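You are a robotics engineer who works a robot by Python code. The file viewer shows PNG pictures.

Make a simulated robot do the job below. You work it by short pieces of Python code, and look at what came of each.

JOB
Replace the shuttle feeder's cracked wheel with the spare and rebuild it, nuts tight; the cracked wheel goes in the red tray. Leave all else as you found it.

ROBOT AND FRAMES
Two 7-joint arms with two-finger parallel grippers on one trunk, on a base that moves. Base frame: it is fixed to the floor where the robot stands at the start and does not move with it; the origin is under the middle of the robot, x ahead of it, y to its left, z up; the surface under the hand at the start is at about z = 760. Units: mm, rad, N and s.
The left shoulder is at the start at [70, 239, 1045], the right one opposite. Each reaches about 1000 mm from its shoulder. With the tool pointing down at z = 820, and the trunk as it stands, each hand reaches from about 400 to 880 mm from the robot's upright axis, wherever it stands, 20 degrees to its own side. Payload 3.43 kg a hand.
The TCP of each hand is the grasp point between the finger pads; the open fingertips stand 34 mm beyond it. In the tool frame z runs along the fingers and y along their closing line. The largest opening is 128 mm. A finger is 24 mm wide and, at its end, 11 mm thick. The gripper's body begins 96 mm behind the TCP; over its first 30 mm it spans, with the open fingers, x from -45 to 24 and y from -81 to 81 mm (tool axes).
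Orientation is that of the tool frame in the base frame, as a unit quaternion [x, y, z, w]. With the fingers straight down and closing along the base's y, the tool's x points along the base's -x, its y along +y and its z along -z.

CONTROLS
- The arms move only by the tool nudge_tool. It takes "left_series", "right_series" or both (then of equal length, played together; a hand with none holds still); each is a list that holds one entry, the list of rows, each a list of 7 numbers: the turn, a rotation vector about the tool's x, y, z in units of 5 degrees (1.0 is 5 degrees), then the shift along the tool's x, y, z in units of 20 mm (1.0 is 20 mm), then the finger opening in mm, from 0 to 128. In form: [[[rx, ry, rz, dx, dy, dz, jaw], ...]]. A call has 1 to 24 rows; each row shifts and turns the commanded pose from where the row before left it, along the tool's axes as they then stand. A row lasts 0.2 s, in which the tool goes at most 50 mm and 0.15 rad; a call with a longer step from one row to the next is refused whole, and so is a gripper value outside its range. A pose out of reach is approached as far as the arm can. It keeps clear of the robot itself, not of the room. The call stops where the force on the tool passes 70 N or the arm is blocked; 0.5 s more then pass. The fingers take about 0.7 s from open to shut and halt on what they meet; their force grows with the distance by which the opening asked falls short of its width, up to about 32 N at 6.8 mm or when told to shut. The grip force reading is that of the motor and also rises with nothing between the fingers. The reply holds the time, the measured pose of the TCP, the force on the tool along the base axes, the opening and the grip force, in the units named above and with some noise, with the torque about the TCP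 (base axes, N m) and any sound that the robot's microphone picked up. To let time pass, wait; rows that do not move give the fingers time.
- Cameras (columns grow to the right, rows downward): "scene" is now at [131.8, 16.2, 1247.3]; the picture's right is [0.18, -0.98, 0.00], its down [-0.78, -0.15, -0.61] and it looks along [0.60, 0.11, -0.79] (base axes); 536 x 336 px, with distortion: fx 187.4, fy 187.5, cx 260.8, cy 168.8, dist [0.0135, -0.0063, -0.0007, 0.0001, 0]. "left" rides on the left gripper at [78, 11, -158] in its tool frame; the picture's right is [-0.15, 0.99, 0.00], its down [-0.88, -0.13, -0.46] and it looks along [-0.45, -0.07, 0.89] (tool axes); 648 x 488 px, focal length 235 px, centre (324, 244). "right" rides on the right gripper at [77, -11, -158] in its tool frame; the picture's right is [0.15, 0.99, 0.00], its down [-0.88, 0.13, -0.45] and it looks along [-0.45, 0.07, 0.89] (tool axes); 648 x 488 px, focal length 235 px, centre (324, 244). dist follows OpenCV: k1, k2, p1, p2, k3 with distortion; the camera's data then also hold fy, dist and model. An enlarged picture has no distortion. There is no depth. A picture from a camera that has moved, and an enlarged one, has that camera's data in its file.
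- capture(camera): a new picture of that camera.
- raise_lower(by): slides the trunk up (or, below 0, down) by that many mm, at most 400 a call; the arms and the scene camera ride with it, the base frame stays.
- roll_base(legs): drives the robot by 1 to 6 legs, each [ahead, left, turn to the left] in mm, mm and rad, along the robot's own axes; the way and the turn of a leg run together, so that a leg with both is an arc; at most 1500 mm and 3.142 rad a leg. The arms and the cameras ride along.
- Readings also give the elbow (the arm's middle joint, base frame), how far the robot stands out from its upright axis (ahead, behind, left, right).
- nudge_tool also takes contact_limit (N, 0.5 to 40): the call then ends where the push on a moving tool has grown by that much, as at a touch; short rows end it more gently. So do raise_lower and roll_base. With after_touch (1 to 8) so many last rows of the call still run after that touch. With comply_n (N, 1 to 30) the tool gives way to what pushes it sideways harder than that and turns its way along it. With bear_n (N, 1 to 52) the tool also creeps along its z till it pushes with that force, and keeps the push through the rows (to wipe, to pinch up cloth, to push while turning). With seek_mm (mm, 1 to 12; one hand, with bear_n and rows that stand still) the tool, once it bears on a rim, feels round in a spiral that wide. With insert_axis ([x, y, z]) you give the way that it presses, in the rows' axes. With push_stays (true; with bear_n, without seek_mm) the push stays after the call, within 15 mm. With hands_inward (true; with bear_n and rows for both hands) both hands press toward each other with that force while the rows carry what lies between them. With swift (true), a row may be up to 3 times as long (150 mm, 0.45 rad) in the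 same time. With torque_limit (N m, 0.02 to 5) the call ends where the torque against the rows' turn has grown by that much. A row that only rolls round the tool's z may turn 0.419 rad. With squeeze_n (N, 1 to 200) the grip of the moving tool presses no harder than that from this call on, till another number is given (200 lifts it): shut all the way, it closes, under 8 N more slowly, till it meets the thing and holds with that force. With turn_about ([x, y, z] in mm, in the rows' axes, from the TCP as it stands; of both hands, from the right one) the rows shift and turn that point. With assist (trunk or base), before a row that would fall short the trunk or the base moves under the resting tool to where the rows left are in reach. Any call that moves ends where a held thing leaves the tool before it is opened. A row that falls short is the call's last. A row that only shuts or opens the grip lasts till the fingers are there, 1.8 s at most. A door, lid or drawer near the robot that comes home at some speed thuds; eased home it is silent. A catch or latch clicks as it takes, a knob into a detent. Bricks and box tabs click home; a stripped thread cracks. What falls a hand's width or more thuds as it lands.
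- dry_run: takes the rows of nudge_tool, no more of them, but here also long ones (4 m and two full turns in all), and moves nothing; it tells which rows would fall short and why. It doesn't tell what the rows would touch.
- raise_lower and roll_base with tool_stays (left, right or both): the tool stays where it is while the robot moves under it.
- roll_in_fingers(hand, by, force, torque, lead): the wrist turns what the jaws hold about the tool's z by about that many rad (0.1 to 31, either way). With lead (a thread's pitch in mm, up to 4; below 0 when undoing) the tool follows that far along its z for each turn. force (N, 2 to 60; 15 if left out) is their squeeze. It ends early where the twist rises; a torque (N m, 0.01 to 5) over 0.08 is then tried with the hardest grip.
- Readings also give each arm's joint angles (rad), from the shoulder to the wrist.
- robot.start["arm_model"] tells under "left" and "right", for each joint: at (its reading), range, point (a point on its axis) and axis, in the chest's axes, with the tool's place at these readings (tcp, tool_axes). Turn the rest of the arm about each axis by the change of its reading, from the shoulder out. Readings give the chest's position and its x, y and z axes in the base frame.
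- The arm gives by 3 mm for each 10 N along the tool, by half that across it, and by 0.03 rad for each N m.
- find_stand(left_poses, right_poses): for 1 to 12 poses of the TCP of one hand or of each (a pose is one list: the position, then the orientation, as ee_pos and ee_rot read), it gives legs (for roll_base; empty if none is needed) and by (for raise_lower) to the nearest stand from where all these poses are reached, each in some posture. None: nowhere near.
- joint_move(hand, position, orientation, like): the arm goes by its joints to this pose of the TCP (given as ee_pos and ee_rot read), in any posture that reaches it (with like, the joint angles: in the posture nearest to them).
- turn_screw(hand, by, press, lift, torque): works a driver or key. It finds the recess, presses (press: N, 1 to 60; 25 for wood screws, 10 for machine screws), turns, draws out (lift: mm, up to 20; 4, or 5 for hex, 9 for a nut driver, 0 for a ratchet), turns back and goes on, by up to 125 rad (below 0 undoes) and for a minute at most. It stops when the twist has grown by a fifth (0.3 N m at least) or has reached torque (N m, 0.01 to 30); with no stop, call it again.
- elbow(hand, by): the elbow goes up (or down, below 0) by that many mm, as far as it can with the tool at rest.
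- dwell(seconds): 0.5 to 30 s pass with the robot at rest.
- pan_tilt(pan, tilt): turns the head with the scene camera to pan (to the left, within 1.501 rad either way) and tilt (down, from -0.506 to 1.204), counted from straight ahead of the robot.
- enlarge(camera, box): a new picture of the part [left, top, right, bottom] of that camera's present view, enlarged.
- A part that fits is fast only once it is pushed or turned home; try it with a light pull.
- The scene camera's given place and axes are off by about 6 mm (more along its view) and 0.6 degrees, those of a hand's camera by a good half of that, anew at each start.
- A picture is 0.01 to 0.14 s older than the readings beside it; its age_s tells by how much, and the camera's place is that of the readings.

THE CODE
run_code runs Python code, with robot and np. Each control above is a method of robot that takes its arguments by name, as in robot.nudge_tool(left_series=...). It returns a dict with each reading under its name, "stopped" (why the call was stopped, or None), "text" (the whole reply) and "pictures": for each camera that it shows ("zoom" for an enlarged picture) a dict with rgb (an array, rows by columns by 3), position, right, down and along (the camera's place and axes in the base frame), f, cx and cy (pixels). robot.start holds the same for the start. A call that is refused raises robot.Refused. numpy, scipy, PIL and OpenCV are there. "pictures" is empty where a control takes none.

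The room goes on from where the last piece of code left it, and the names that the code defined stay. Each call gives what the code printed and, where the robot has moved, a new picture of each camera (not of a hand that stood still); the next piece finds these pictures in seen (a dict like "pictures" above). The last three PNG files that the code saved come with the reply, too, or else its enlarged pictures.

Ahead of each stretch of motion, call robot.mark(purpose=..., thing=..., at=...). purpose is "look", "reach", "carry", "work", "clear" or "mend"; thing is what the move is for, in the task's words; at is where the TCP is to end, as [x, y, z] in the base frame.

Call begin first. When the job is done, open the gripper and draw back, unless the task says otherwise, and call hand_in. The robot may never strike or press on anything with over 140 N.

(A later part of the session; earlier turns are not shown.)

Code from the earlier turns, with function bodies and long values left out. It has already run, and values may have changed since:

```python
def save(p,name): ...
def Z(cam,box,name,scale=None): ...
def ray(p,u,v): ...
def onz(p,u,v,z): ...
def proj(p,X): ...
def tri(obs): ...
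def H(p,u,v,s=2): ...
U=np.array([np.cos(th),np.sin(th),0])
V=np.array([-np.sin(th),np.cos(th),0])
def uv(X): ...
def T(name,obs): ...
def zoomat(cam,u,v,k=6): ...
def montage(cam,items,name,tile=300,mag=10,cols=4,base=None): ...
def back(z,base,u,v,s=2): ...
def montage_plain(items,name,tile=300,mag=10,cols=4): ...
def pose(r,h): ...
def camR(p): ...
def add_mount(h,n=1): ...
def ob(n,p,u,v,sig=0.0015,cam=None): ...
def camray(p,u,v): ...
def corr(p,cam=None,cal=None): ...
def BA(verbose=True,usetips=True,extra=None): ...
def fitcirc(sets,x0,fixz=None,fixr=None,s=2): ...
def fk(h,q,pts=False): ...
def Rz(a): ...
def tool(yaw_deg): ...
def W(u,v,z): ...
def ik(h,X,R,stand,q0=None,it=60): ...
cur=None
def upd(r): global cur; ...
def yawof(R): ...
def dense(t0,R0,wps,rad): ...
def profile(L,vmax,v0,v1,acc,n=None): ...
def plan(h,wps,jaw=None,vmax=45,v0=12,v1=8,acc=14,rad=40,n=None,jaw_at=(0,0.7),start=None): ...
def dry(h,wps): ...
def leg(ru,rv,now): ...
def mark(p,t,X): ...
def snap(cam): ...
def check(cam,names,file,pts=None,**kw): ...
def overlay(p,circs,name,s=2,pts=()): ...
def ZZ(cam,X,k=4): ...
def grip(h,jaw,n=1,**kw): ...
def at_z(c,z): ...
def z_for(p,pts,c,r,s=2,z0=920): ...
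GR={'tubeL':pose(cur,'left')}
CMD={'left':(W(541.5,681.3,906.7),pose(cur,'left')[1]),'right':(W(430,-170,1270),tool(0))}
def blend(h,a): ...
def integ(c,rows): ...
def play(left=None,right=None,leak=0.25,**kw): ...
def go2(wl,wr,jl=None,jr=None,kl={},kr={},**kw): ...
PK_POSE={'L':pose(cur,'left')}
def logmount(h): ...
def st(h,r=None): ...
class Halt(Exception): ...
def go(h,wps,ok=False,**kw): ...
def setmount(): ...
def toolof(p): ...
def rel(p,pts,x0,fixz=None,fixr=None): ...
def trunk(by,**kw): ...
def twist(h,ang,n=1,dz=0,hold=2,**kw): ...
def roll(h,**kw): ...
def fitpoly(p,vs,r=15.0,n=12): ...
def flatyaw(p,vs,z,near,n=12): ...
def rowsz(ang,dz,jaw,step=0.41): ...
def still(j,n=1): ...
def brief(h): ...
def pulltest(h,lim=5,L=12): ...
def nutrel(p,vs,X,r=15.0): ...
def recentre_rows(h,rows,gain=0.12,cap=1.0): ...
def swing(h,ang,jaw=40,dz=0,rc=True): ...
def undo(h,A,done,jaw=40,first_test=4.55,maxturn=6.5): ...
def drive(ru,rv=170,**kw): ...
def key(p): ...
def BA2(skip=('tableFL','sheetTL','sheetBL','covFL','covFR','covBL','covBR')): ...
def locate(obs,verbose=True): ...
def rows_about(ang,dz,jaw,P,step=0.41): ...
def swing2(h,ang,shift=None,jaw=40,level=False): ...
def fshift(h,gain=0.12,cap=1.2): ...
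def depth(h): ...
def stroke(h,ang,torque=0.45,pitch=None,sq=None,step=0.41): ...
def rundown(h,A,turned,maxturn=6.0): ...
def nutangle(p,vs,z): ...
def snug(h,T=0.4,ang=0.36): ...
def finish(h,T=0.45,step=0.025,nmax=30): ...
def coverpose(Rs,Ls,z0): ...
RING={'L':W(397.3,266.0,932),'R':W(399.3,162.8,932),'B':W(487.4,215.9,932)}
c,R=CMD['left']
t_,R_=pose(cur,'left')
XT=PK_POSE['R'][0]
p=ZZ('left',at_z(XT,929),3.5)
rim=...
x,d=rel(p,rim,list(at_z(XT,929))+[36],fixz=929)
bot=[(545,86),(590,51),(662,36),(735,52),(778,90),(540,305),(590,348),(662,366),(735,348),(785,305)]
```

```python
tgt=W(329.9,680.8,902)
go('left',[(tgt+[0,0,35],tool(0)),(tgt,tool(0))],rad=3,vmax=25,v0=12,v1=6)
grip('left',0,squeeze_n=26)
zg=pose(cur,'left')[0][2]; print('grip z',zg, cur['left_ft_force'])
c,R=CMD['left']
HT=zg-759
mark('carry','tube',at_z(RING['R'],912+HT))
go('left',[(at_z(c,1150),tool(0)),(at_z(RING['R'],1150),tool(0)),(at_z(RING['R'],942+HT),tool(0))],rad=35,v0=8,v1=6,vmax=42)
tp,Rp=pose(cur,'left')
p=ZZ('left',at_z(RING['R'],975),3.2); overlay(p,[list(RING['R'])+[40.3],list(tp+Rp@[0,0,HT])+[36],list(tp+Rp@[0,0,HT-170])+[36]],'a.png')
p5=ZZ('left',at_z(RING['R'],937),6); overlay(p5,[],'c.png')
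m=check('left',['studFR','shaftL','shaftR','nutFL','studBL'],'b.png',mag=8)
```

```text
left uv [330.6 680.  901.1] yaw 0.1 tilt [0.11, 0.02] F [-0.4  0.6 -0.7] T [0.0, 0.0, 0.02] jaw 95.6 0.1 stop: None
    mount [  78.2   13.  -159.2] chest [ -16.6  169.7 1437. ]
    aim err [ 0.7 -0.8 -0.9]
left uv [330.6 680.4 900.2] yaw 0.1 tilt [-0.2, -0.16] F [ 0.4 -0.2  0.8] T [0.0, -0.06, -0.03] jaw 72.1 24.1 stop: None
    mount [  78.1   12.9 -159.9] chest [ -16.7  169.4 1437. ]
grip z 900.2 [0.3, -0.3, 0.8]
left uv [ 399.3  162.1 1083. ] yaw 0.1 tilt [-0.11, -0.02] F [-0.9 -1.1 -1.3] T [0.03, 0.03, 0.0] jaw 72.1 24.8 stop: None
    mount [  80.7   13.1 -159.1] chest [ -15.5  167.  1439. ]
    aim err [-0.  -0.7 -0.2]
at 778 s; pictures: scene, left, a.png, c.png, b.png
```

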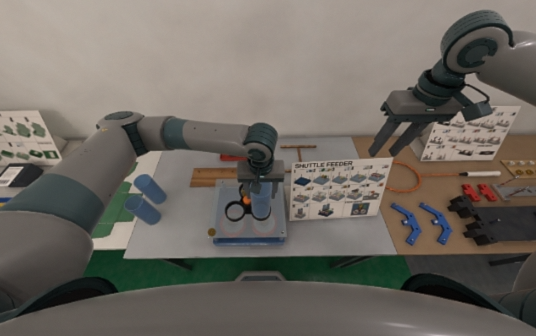

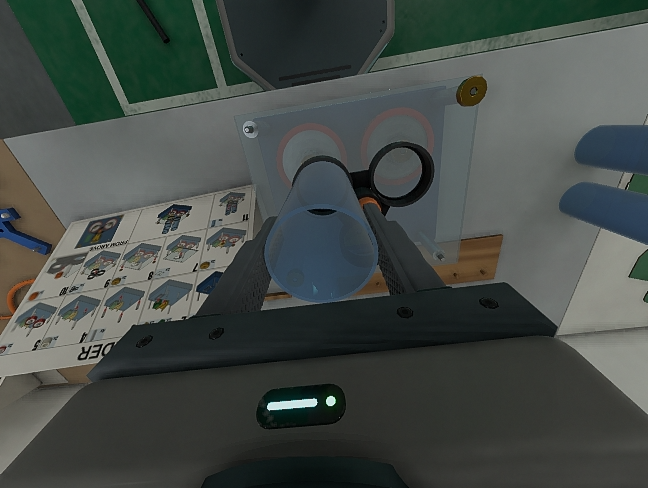

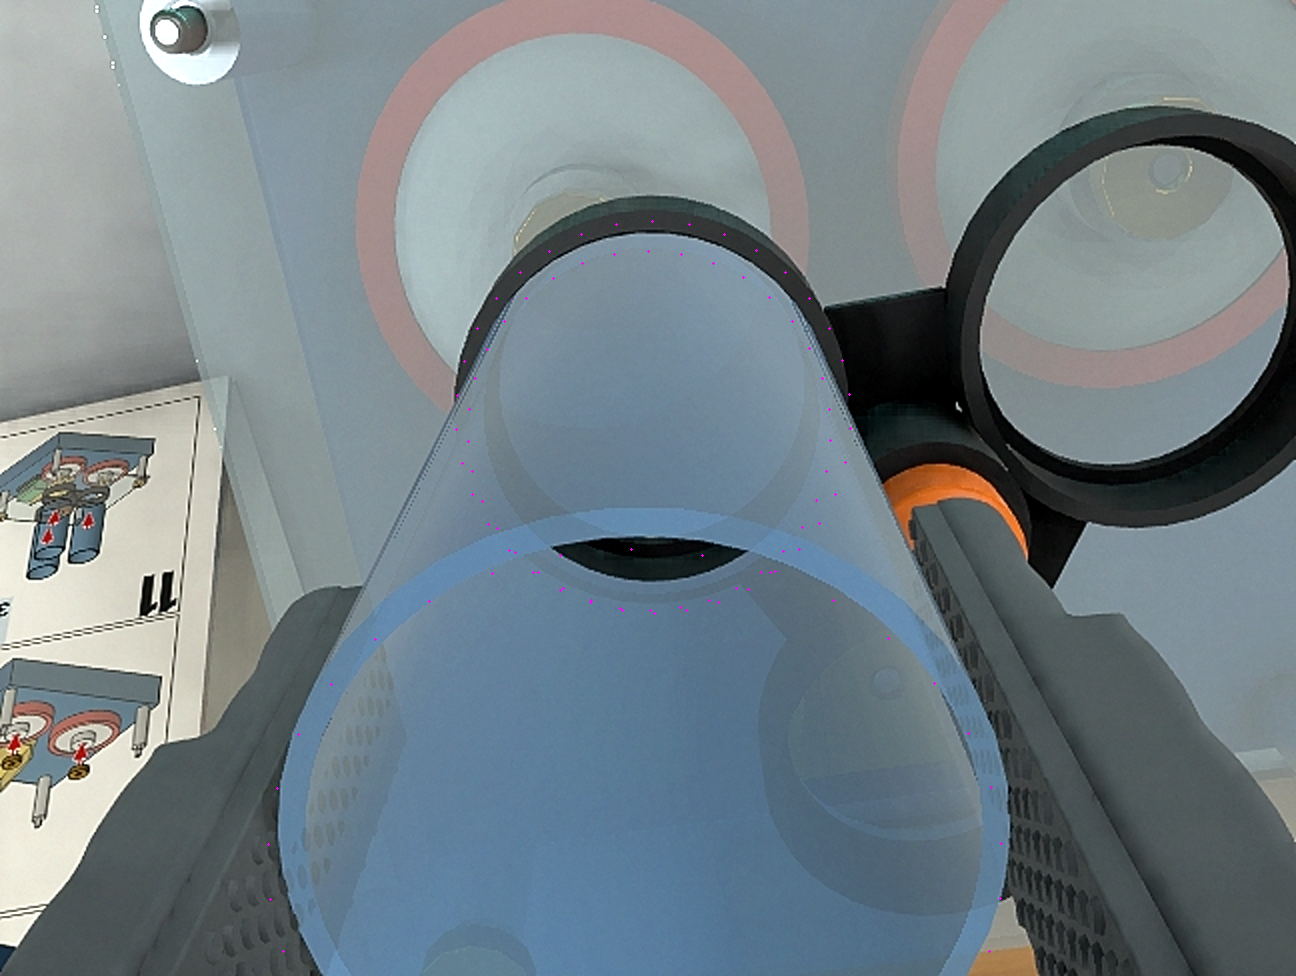

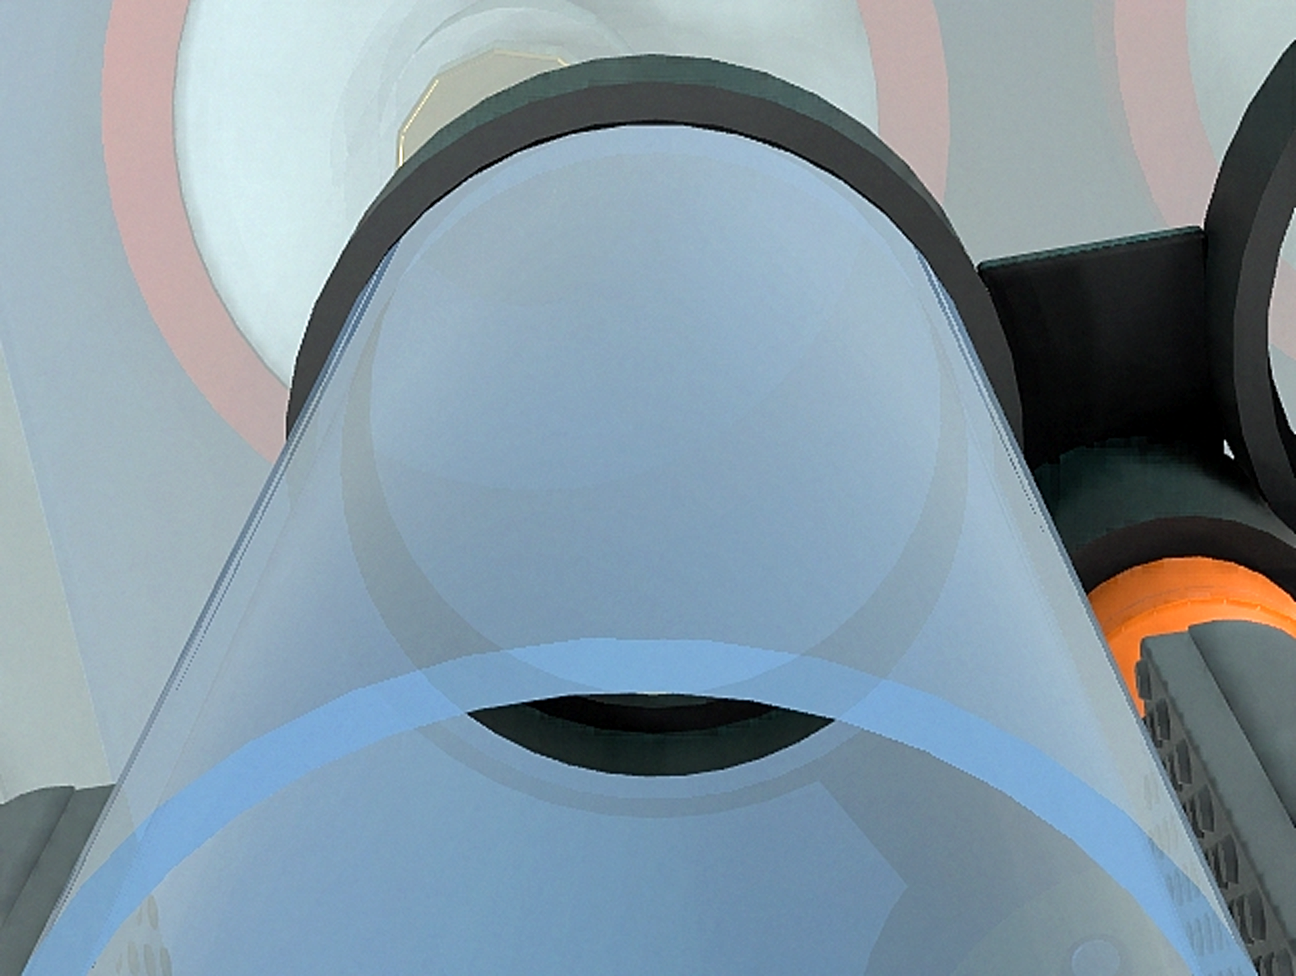

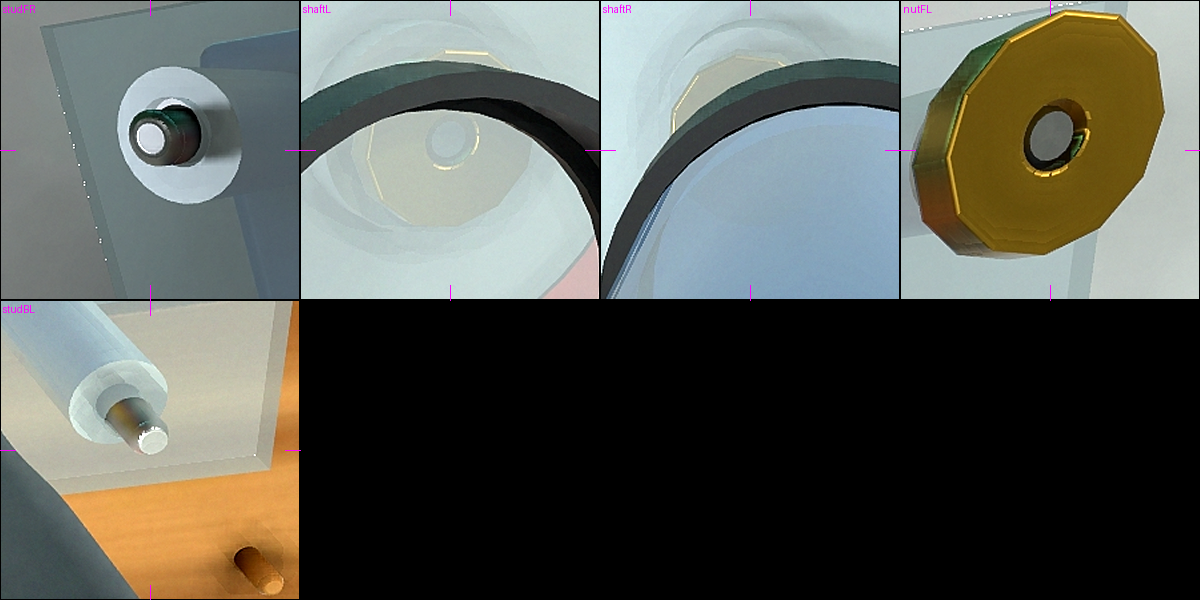

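```python
fix=locate([('studFR',m['studFR'],149,137),('shaftL',m['shaftL'],451,140),('nutFL',m['nutFL'],1051,135),('studBL',m['studBL'],153,441)])
q=fix(p5); zt=toolof(q)[0][2]
tb=[(400,240),(470,180),(560,138),(655,125),(750,138),(840,180),(915,245),(490,754),(570,787),(655,798),(740,787),(815,756)]
xb,_=rel(q,tb,list(at_z(RING['R'],942))+[36],fixz=zt-HT)
xb2,_=rel(q,tb,list(at_z(RING['R'],942))+[36],fixr=36)
ro=[(287,420),(318,300),(400,187),(520,108),(655,82),(790,108),(910,190),(990,305),(1022,420),(655,818),(570,807),(740,808)]
xr,_=rel(q,ro,list(RING['R'])+[40.3],fixz=932)
print('tube-ring',uv(xb[:3]-xr[:3]),uv(xb[:3]-RING['R']),uv(CMD['left'][0]))
top=[(280,810),(320,672),(440,562),(645,506),(850,560),(965,672),(1008,820),(990,935),(305,945)]
xt,_=rel(fix(p),top,list(at_z(RING['R'],1112))+[36],fixz=zt-HT+170)
print('top-bottom',uv(xt[:3]-xb[:3]))
```

```text
locate shift [ 1.7 -0.3  0.3] rot [0.01, 0.0, -0.04] res [0.14, 0.18, 0.16, 0.19]
fit [397.4 162.9 941.7] r 35.7 res 0.20 tool at [ 398.3  163.  1082.9] in tool [  0.5   0.1 141.2]
fit [397.9 162.8 939.5] r 36.0 res 0.20 tool at [ 398.3  163.  1082.9] in tool [ -0.   -0.  143.4]
fit [399.  162.4 932. ] r 40.1 res 0.19 tool at [ 398.3  163.  1082.9] in tool [ -1.2  -0.3 150.9]
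tube-ring [-1.7  0.4  9.7] [-1.9  0.1  9.7] [ 399.3  162.6 1083.2]
fit [ 397.   163.3 1111.7] r 35.5 res 0.26 tool at [ 398.3  163.  1082.9] in tool [  1.3   0.3 -28.8]
top-bottom [ -0.4   0.4 170. ]
at 778 s; pictures: none, as the robot has not moved
```

```python
c,R=CMD['left']
c2=c+1.3*U-0.2*V
go('left',[(c2-[0,0,4],R),(at_z(c2,1046),R)],rad=0.5,vmax=3,v0=2,v1=2,acc=0.5,contact_limit=6,ok=True)
print([l for l in cur['text'].split('\n') if 'hear' in l])
p5=ZZ('left',at_z(RING['R'],930),6); overlay(p5,[],'c.png')
```

```text
left uv [ 398.1  162.3 1074.5] yaw 0.1 tilt [-0.11, -0.02] F [ 0.3 -0.7 -1. ] T [0.03, 0.01, -0.01] jaw 72.1 24.6 stop: stopped in row 7 (left hand): the force on the tool changed by as much as was asked; the commanded pose now lies on the row's line, as far along as the tool got
    ["stopped in row 7 (left hand): the force on the tool changed by as much as was asked; the commanded pose now lies on the row's line, as far along as the tool got"]
    mount [  78.    11.7 -159.8] chest [ -15.2  167.2 1438.9]
    aim err [-2.5 -0.1 28.5]
[]
at 780 s; pictures: scene, left, c.png
```

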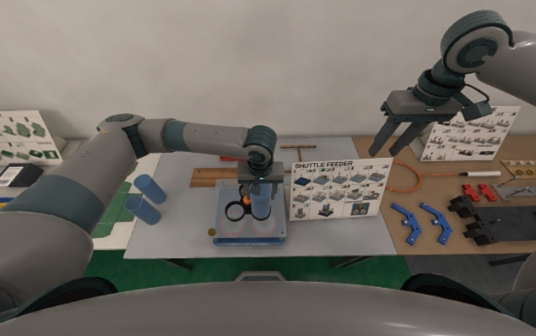

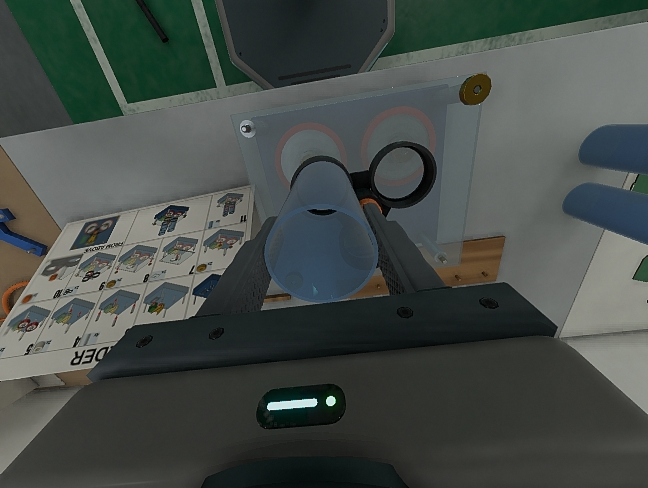

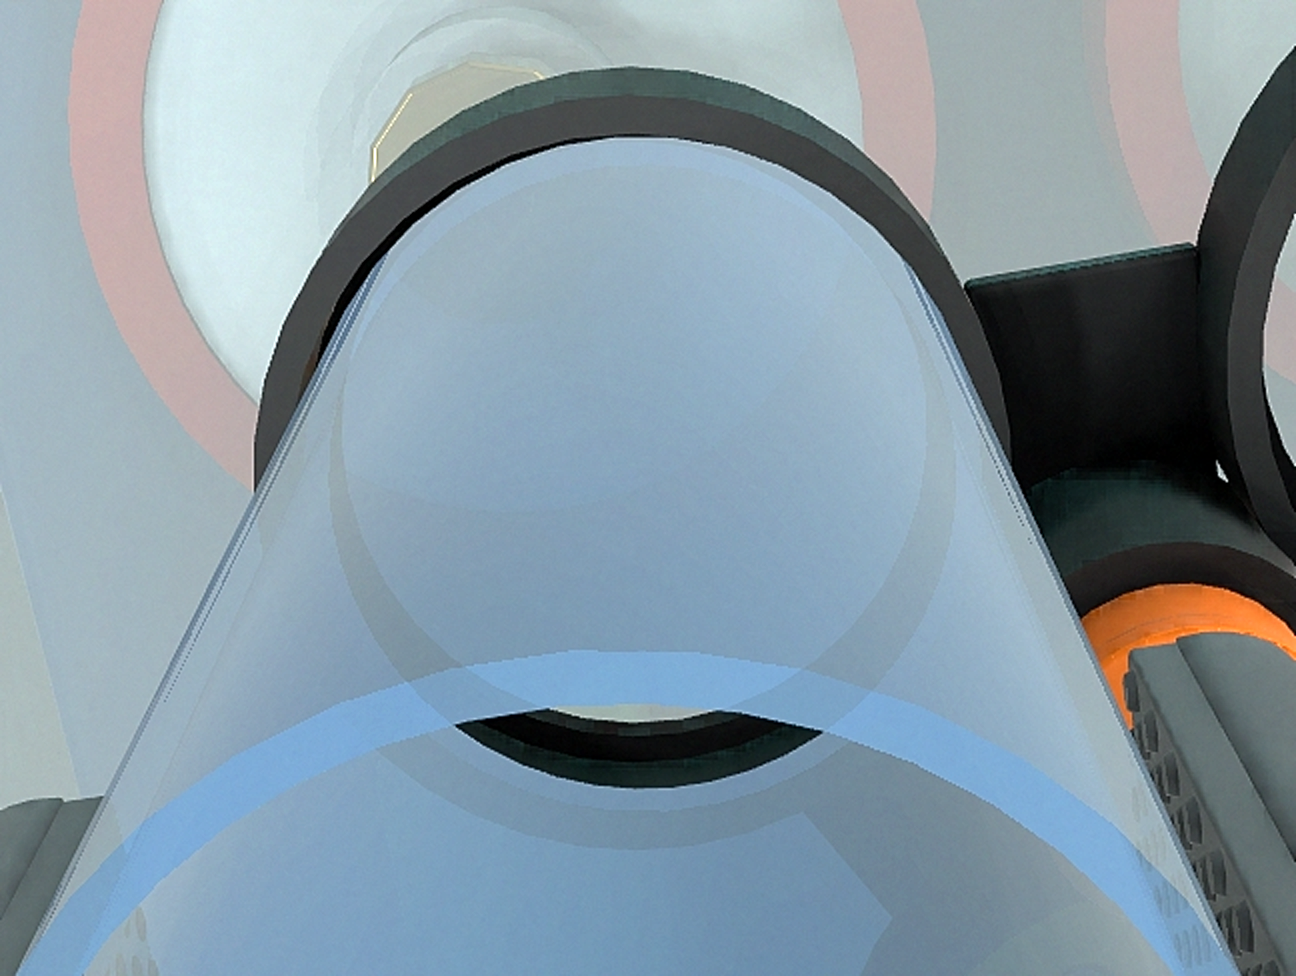

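```python
def tubeoff(p5,tb,ro,k):
    x1,_=rel(p5,ro,list(RING[k])+[40.1],fixr=40.1)
    zt=toolof(p5)[0][2]
    xb,_=rel(p5,tb,list(RING[k])+[36],fixz=zt-HT)
    xr,_=rel(p5,ro,list(RING[k])+[40.1],fixz=932)
    print('tube-ring',uv(xb[:3]-xr[:3]),'cmd',uv(CMD['left'][0])); return xb[:3]-xr[:3]
tb=[(387,252),(457,192),(547,150),(642,137),(737,150),(827,192),(902,257),(477,766),(557,799),(642,810),(727,799),(802,768)]
ro=[(254,460),(287,320),(370,205),(495,124),(633,96),(775,124),(895,207),(978,325),(1012,455),(640,849),(550,838),(730,838),(400,772)]
dd=tubeoff(p5,tb,ro,'R')
```

```text
fit [397.9 160.9 932.7] r 40.1 res 0.28 tool at [ 398.1  162.3 1074.7] in tool [ -0.1  -1.1 142. ]
fit [397.3 162.1 933.5] r 35.7 res 0.20 tool at [ 398.1  162.3 1074.7] in tool [  0.5  -0.  141.2]
fit [398.1 160.9 932. ] r 40.2 res 0.28 tool at [ 398.1  162.3 1074.7] in tool [ -0.3  -1.2 142.7]
tube-ring [-0.8  1.2  1.5] cmd [ 400.6  162.4 1074.5]
at 780 s; pictures: none, as the robot has not moved
```

```python
c,R=CMD['left']
c2=c+0.3*U-1.3*V
go('left',[(c2+[0,0,0.3],R),(c2-[0,0,2],R),(at_z(c2,1046),R)],rad=0.3,vmax=2.5,v0=0.8,v1=2,acc=0.25,contact_limit=6,ok=True)
print([l for l in cur['text'].split('\n') if 'hear' in l])
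p5=ZZ('left',at_z(RING['R'],930),6); overlay(p5,[],'c.png')
```

```text
left uv [ 399.6  163.1 1055.7] yaw 0.1 tilt [-0.11, -0.02] F [ 0.2 -0.8 -1.2] T [-0.02, 0.01, -0.03] jaw 72.1 25.2 stop: stopped in row 14 (left hand): the force on the tool changed by as much as was asked; the commanded pose now lies on the row's line, as far along as the tool got
    ["stopped in row 14 (left hand): the force on the tool changed by as much as was asked; the commanded pose now lies on the row's line, as far along as the tool got"]
    mount [  78.6   11.3 -159.3] chest [ -15.1  166.9 1438.9]
    aim err [-1.3  1.9  9.7]
[]
at 783 s; pictures: scene, left, c.png
```

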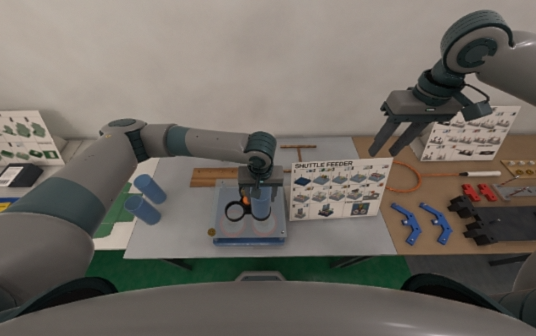

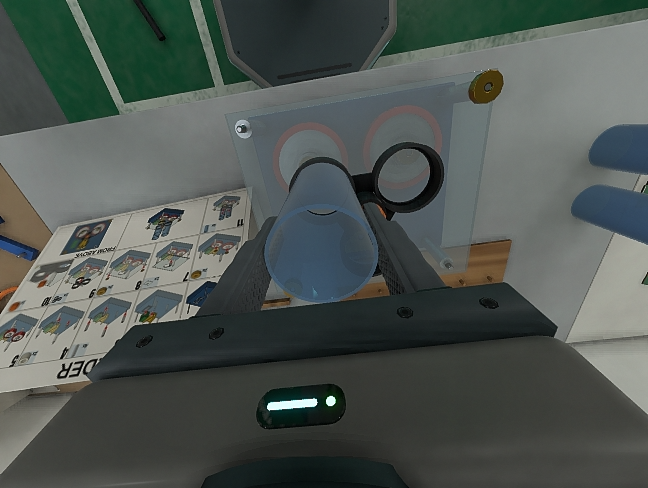

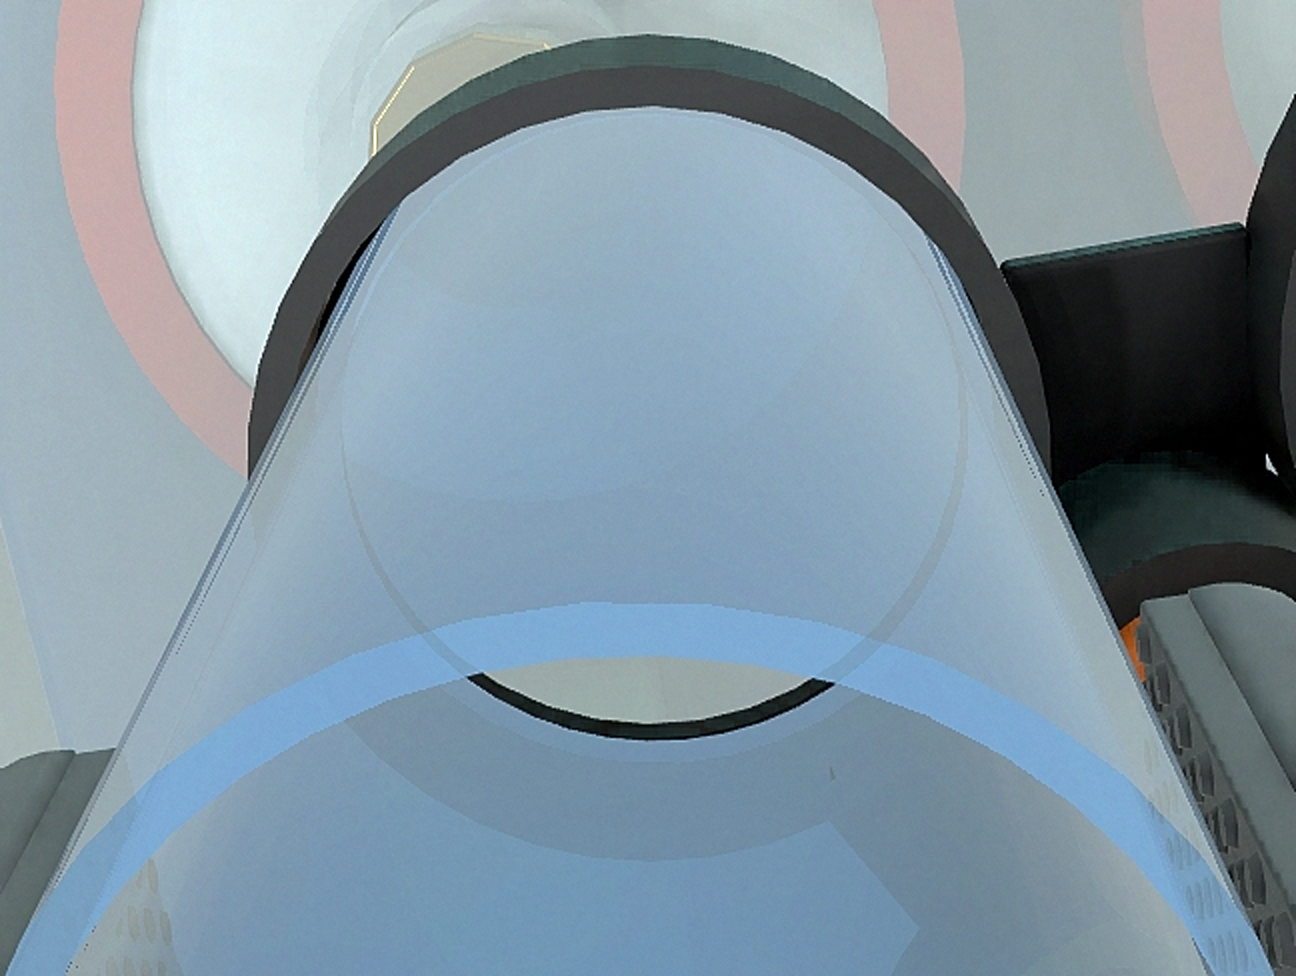

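```python
c,R=CMD['left']
mark('clear','tube',at_z(c,1130))
play(left=still(96),leak=0); brief('left')
t_,R_=pose(cur,'left'); print('cmd yaw',yawof(CMD['left'][1]),'meas',yawof(R_), uv(CMD['left'][0]-t_))
XT=PK_POSE['B'][0]
mark('reach','tube',at_z(XT,903))
go('left',[(at_z(c,1160),tool(0)),(W(420,420,1150),tool(0)),(at_z(XT,1060),tool(0)),(at_z(XT,975),tool(0))],rad=30)
p=ZZ('left',at_z(XT,929),3.5); overlay(p,[list(at_z(XT,929))+[36]],'a.png')
```

```text
t784 [ 399.9  162.9 1055.3] yaw -0 tilt [-0.1, 0.1] meanF [ 0.1  0.1 -0.2] Tz 0.03 jaw 95.9 elb 1281 j7 1.789  []
cmd yaw 0.01391338847474799 meas -0.056779807337534294 [ 1.  -1.8  0.4]
left uv [435.7 683.3 978.2] yaw 0.1 tilt [0.02, -0.11] F [0.  0.  0.2] T [0.03, 0.0, 0.02] jaw 95.9 0.1 stop: None
    mount [  79.4   11.4 -158.1] chest [ -17.   169.3 1438.2]
    aim err [-0.5  1.4  3.2]
at 789 s; pictures: scene, left, a.png
```

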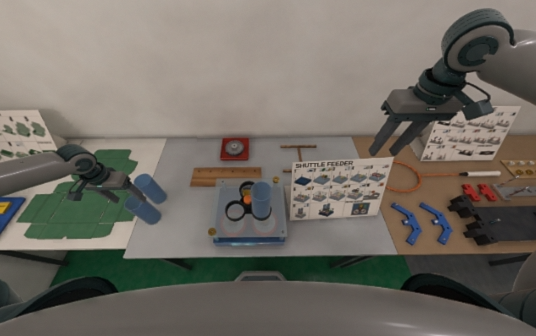

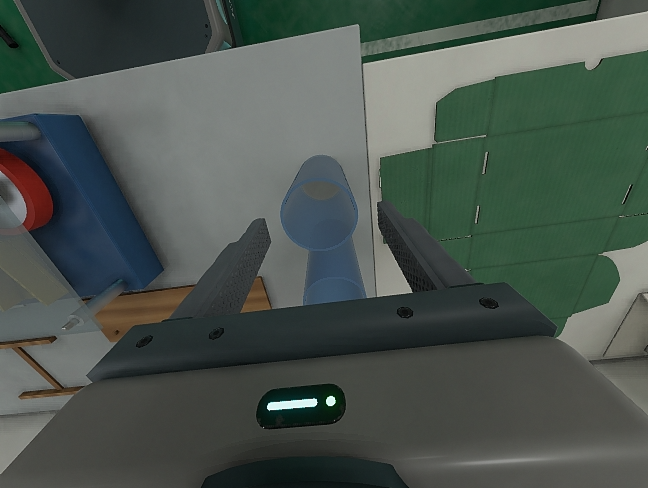

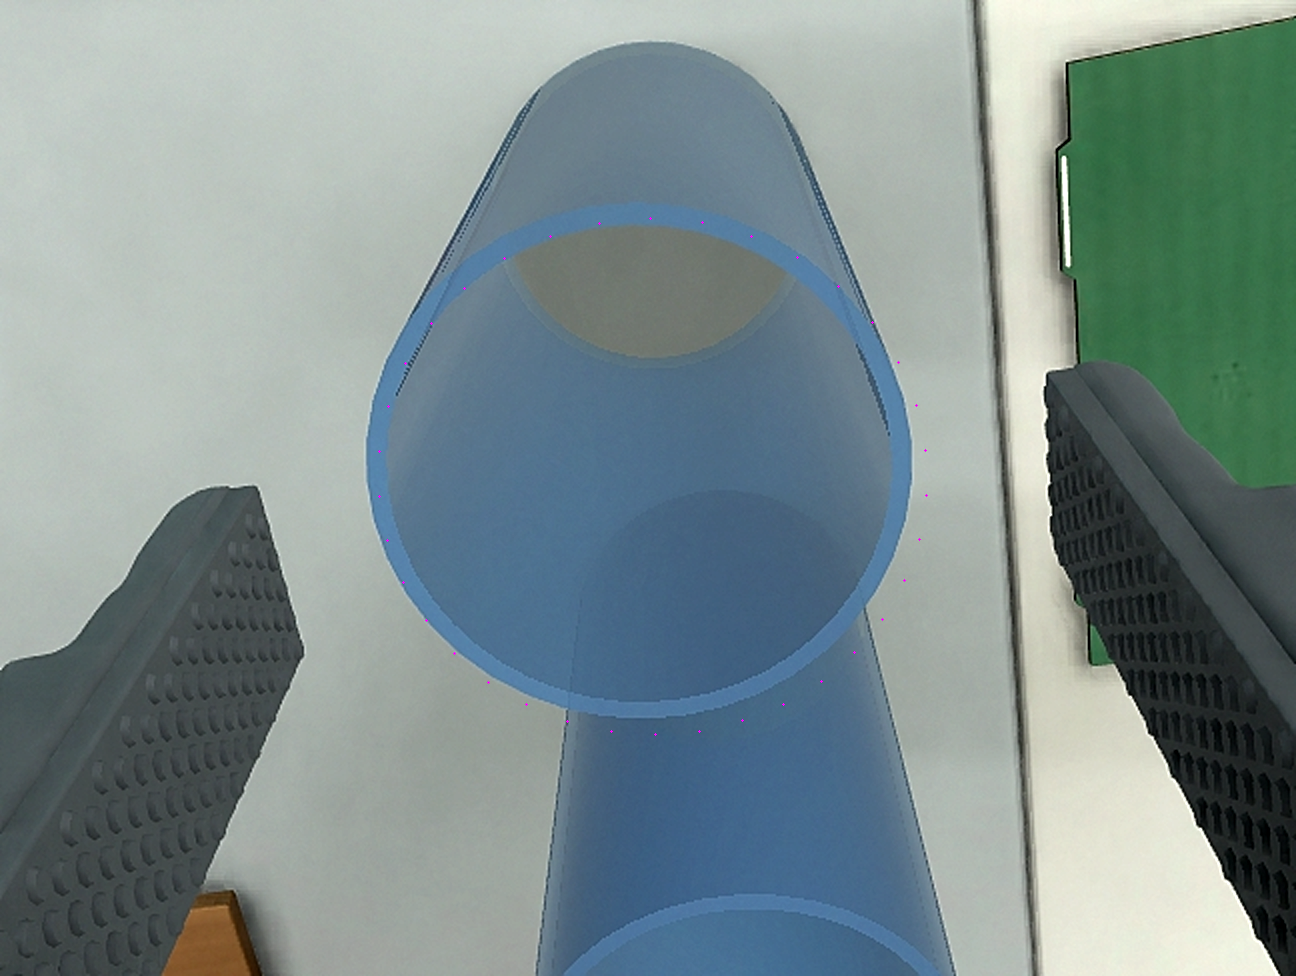

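```python
rim=[(366,455),(396,340),(480,246),(640,202),(800,248),(884,345),(912,462),(883,580),(798,675),(640,718),(480,673),(395,577)]
x,d=rel(p,rim,list(at_z(XT,929))+[36],fixz=929)
print(uv(d),uv(CMD['left'][0]))
tgt=at_z(x[:3]+0.6*U,902)
go('left',[(tgt+[0,0,35],tool(0)),(tgt,tool(0))],rad=3,vmax=25,v0=12,v1=6)
grip('left',0,squeeze_n=26)
zg=pose(cur,'left')[0][2]; print('grip z',zg, cur['left_ft_force'])
c,R=CMD['left']
HT=zg-759
mark('carry','tube',at_z(RING['B'],914+HT))
go('left',[(at_z(c,1150),tool(0)),(at_z(RING['B'],1150)+0.8*U,tool(0)),(at_z(RING['B'],939+HT)+0.8*U,tool(0))],rad=30,v0=8,v1=5,vmax=42)
tp,Rp=pose(cur,'left')
p5=ZZ('left',at_z(RING['B'],935),6); overlay(p5,[],'c.png')
```

```text
fit [433.7 680.4 929. ] r 35.9 res 0.36 tool at [434.2 683.1 976.6] in tool [ 0.4 -2.6 47.6]
[ -0.5  -2.6 -47.6] [436.  682.2 975.8]
left uv [434.3 681.2 901.8] yaw -0.2 tilt [-0.07, -0.25] F [-0.4 -0.1  0.4] T [-0.01, 0.03, -0.01] jaw 95.9 0.0 stop: None
    mount [  78.9    9.8 -159.5] chest [ -17.   169.4 1438.3]
    aim err [ 0.   0.8 -0.2]
left uv [433.4 681.  902.5] yaw -0.2 tilt [-0.16, -0.38] F [ 0.3 -0.3  0.6] T [0.0, -0.01, 0.02] jaw 71.8 25.6 stop: None
    mount [  78.2    9.1 -159.1] chest [ -17.   169.4 1438.2]
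grip z 902.5 [0.2, -0.4, 0.6]
left uv [ 486.9  214.6 1081.4] yaw -0.1 tilt [-0.02, 0.11] F [ 0.9 -0.3 -1.6] T [0.03, -0.01, -0.02] jaw 71.7 24.4 stop: None
    mount [  77.3   11.1 -160.8] chest [ -15.3  166.4 1436.2]
    aim err [-1.3 -1.3 -1.1]
at 797 s; pictures: scene, left, c.png
```

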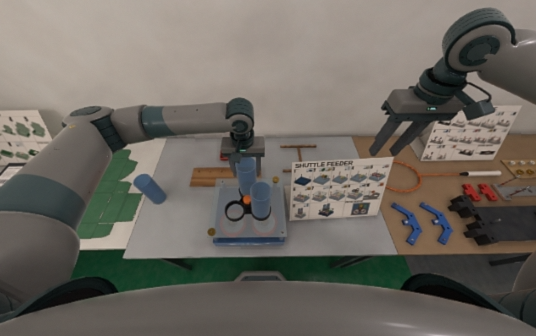

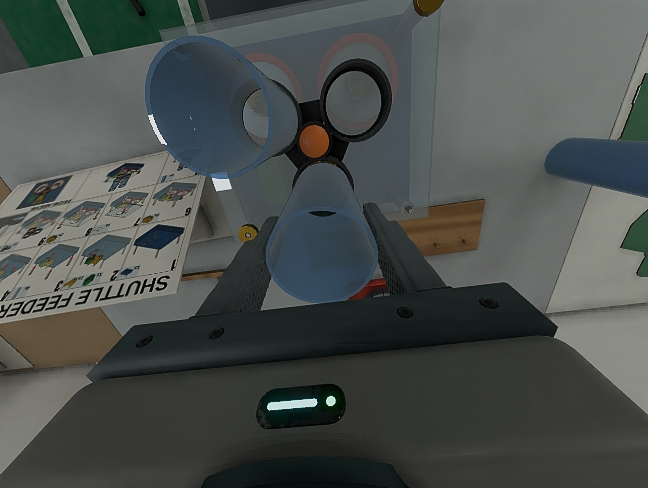

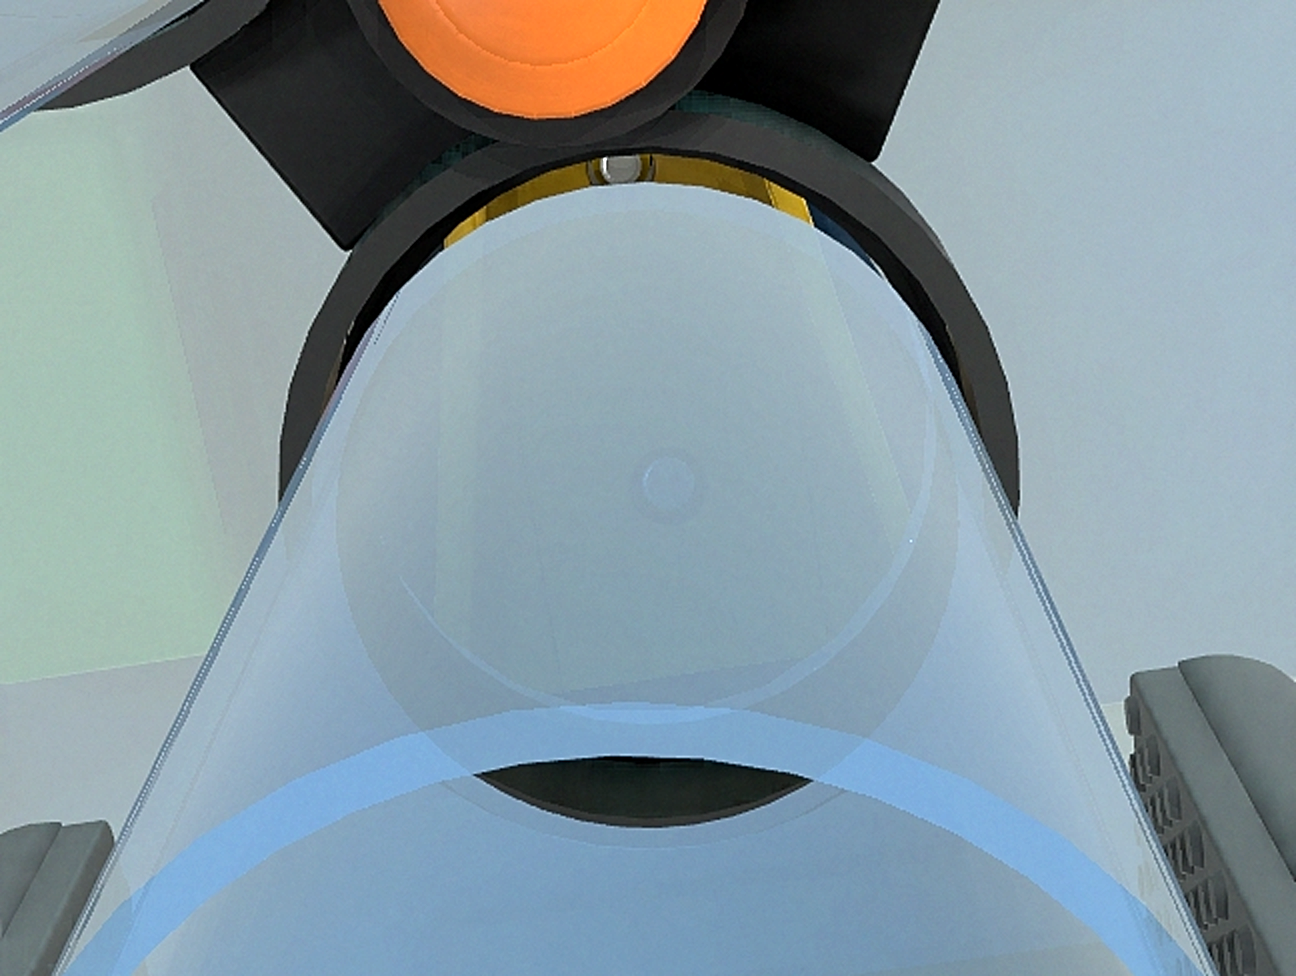

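```python
tb=[(400,288),(445,247),(530,202),(648,182),(760,201),(815,227),(880,277),(485,805),(565,838),(650,849),(735,838),(815,807)]
ro=[(279,480),(290,385),(322,298),(352,252),(420,186),(750,122),(870,178),(945,262),(995,345),(1019,470),(650,848)]
dd=tubeoff(p5,tb,ro,'B')
ri=[(440,222),(520,171),(600,150),(650,147),(730,158),(810,193),(870,240),(650,817),(560,803),(740,803)]
xi,_=rel(p5,ri,list(RING['B'])+[36.3],fixz=932)
overlay(p5,[list(xi)],'c.png')
```

```text
fit [487.9 215.  934. ] r 40.1 res 0.36 tool at [ 488.   214.2 1082.8] in tool [  0.2   0.6 148.8]
fit [490.2 214.6 939.3] r 36.0 res 0.23 tool at [ 488.   214.2 1082.8] in tool [ -2.1   0.2 143.5]
fit [488.4 214.9 932. ] r 40.4 res 0.36 tool at [ 488.   214.2 1082.8] in tool [ -0.3   0.5 150.8]
tube-ring [ 1.8 -0.3  7.3] cmd [ 487.9  215.6 1082.2]
fit [488.4 214.6 932. ] r 36.4 res 0.32 tool at [ 488.   214.2 1082.8] in tool [ -0.3   0.1 150.8]
at 797 s; pictures: c.png
```

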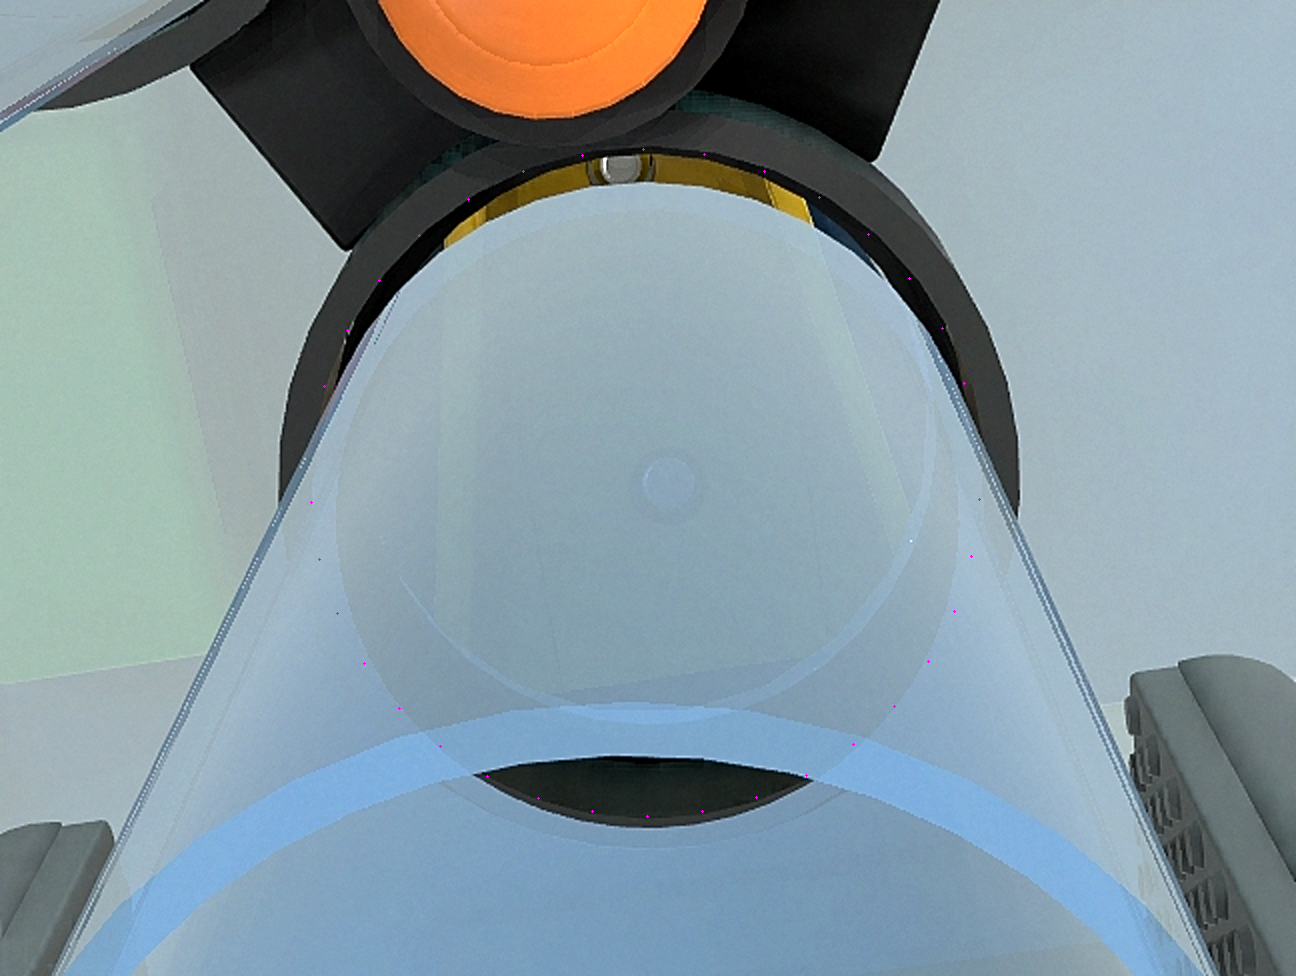

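```python
c,R=CMD['left']
c2=c-2.2*U-0.2*V
go('left',[(c2-[0,0,1.5],R),(at_z(c2,1048),R)],rad=0.4,vmax=2.5,v0=1.2,v1=2,acc=0.25,contact_limit=6,ok=True)
print([l for l in cur['text'].split('\n') if 'hear' in l], 'expected',zg+155.5)
p5=ZZ('left',at_z(RING['B'],930),6); overlay(p5,[],'c.png')
```

```text
left uv [ 485.7  215.6 1076.1] yaw 0.1 tilt [-0.13, 0.09] F [ 0.4  0.5 -1.5] T [0.01, 0.02, 0.0] jaw 71.7 24.7 stop: stopped in row 8 (left hand): the force on the tool changed by as much as was asked; the commanded pose now lies on the row's line, as far along as the tool got
    ["stopped in row 8 (left hand): the force on the tool changed by as much as was asked; the commanded pose now lies on the row's line, as far along as the tool got"]
    mount [  79.2   12.2 -160.1] chest [ -16.   166.8 1438.2]
    aim err [ 0.   0.2 28.1]
[] expected 1058.0
at 799 s; pictures: scene, left, c.png
```

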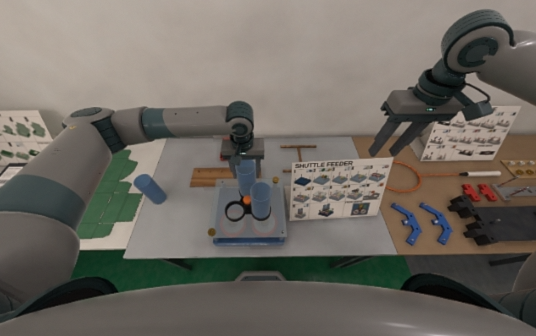

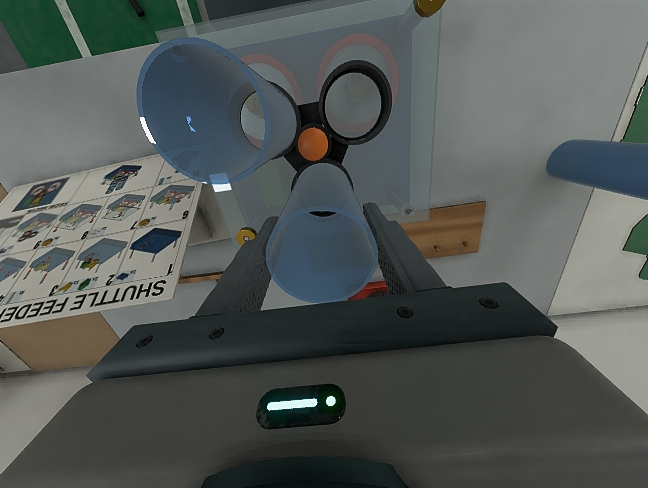

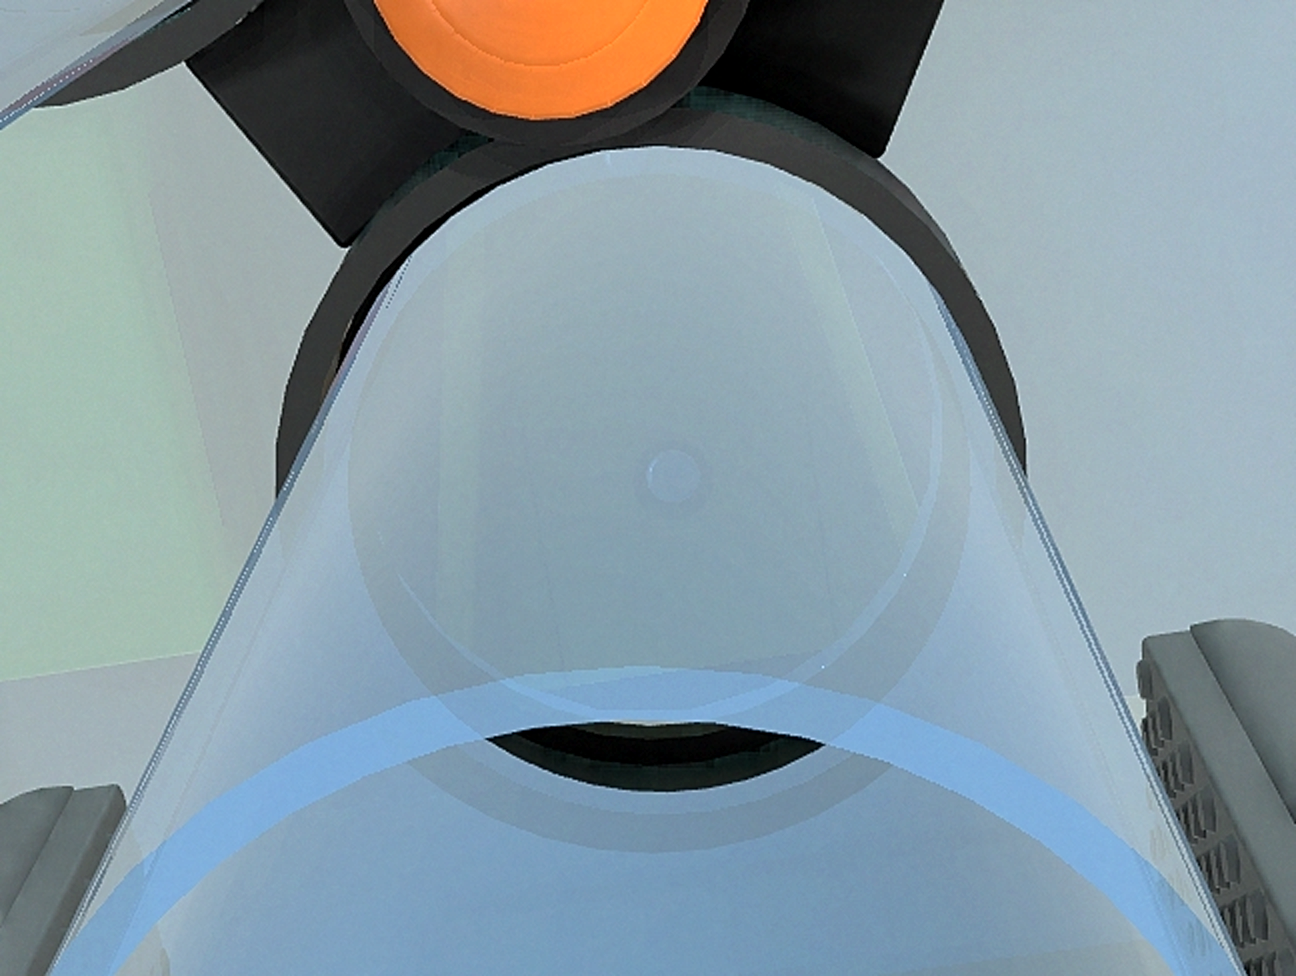

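```python
tb=[(411,252),(456,211),(541,166),(659,146),(771,165),(826,191),(891,241),(496,769),(576,802),(661,813),(746,802),(826,771)]
ro=[(276,480),(287,385),(320,295),(350,247),(420,181),(750,117),(872,172),(950,257),(1000,342),(1026,465),(655,852),(560,840),(750,840)]
dd=tubeoff(p5,tb,ro,'B')
c,R=CMD['left']
sh=-np.array([dd[0],dd[1],0]); sh*=min(1.0,1.5/np.linalg.norm(sh))
c2=c+sh
go('left',[(c2+[0,0,0.3],R),(c2-[0,0,2],R),(at_z(c2,1048),R)],rad=0.3,vmax=2.5,v0=0.8,v1=2,acc=0.25,contact_limit=6,ok=True)
print([l for l in cur['text'].split('\n') if 'hear' in l], 'expected',zg+155.5)
p5=ZZ('left',at_z(RING['B'],930),6); overlay(p5,[],'c.png')
```

```text
fit [486.6 215.7 934.5] r 40.1 res 0.32 tool at [ 484.8  216.2 1076.8] in tool [ -1.9  -0.8 142.2]
fit [486.7 216.6 933.3] r 35.9 res 0.23 tool at [ 484.8  216.2 1076.8] in tool [ -2.    0.  143.5]
fit [487.2 215.6 932. ] r 40.4 res 0.32 tool at [ 484.8  216.2 1076.8] in tool [ -2.6  -0.9 144.8]
tube-ring [-0.5  1.   1.3] cmd [ 485.7  215.4 1076.1]
left uv [ 486.2  213.8 1057.8] yaw -0.2 tilt [-0.02, 0.11] F [-0.1 -0.1 -0.2] T [0.01, -0.02, -0.03] jaw 71.7 24.8 stop: stopped in row 13 (left hand): the force on the tool changed by as much as was asked; the commanded pose now lies on the row's line, as far along as the tool got
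    ["stopped in row 13 (left hand): the force on the tool changed by as much as was asked; the commanded pose now lies on the row's line, as far along as the tool got"]
    mount [  78.9   12.4 -158.3] chest [ -15.9  166.5 1438.2]
    aim err [-0.  -0.6  9.8]
[] expected 1058.0
at 802 s; pictures: scene, left, c.png
```

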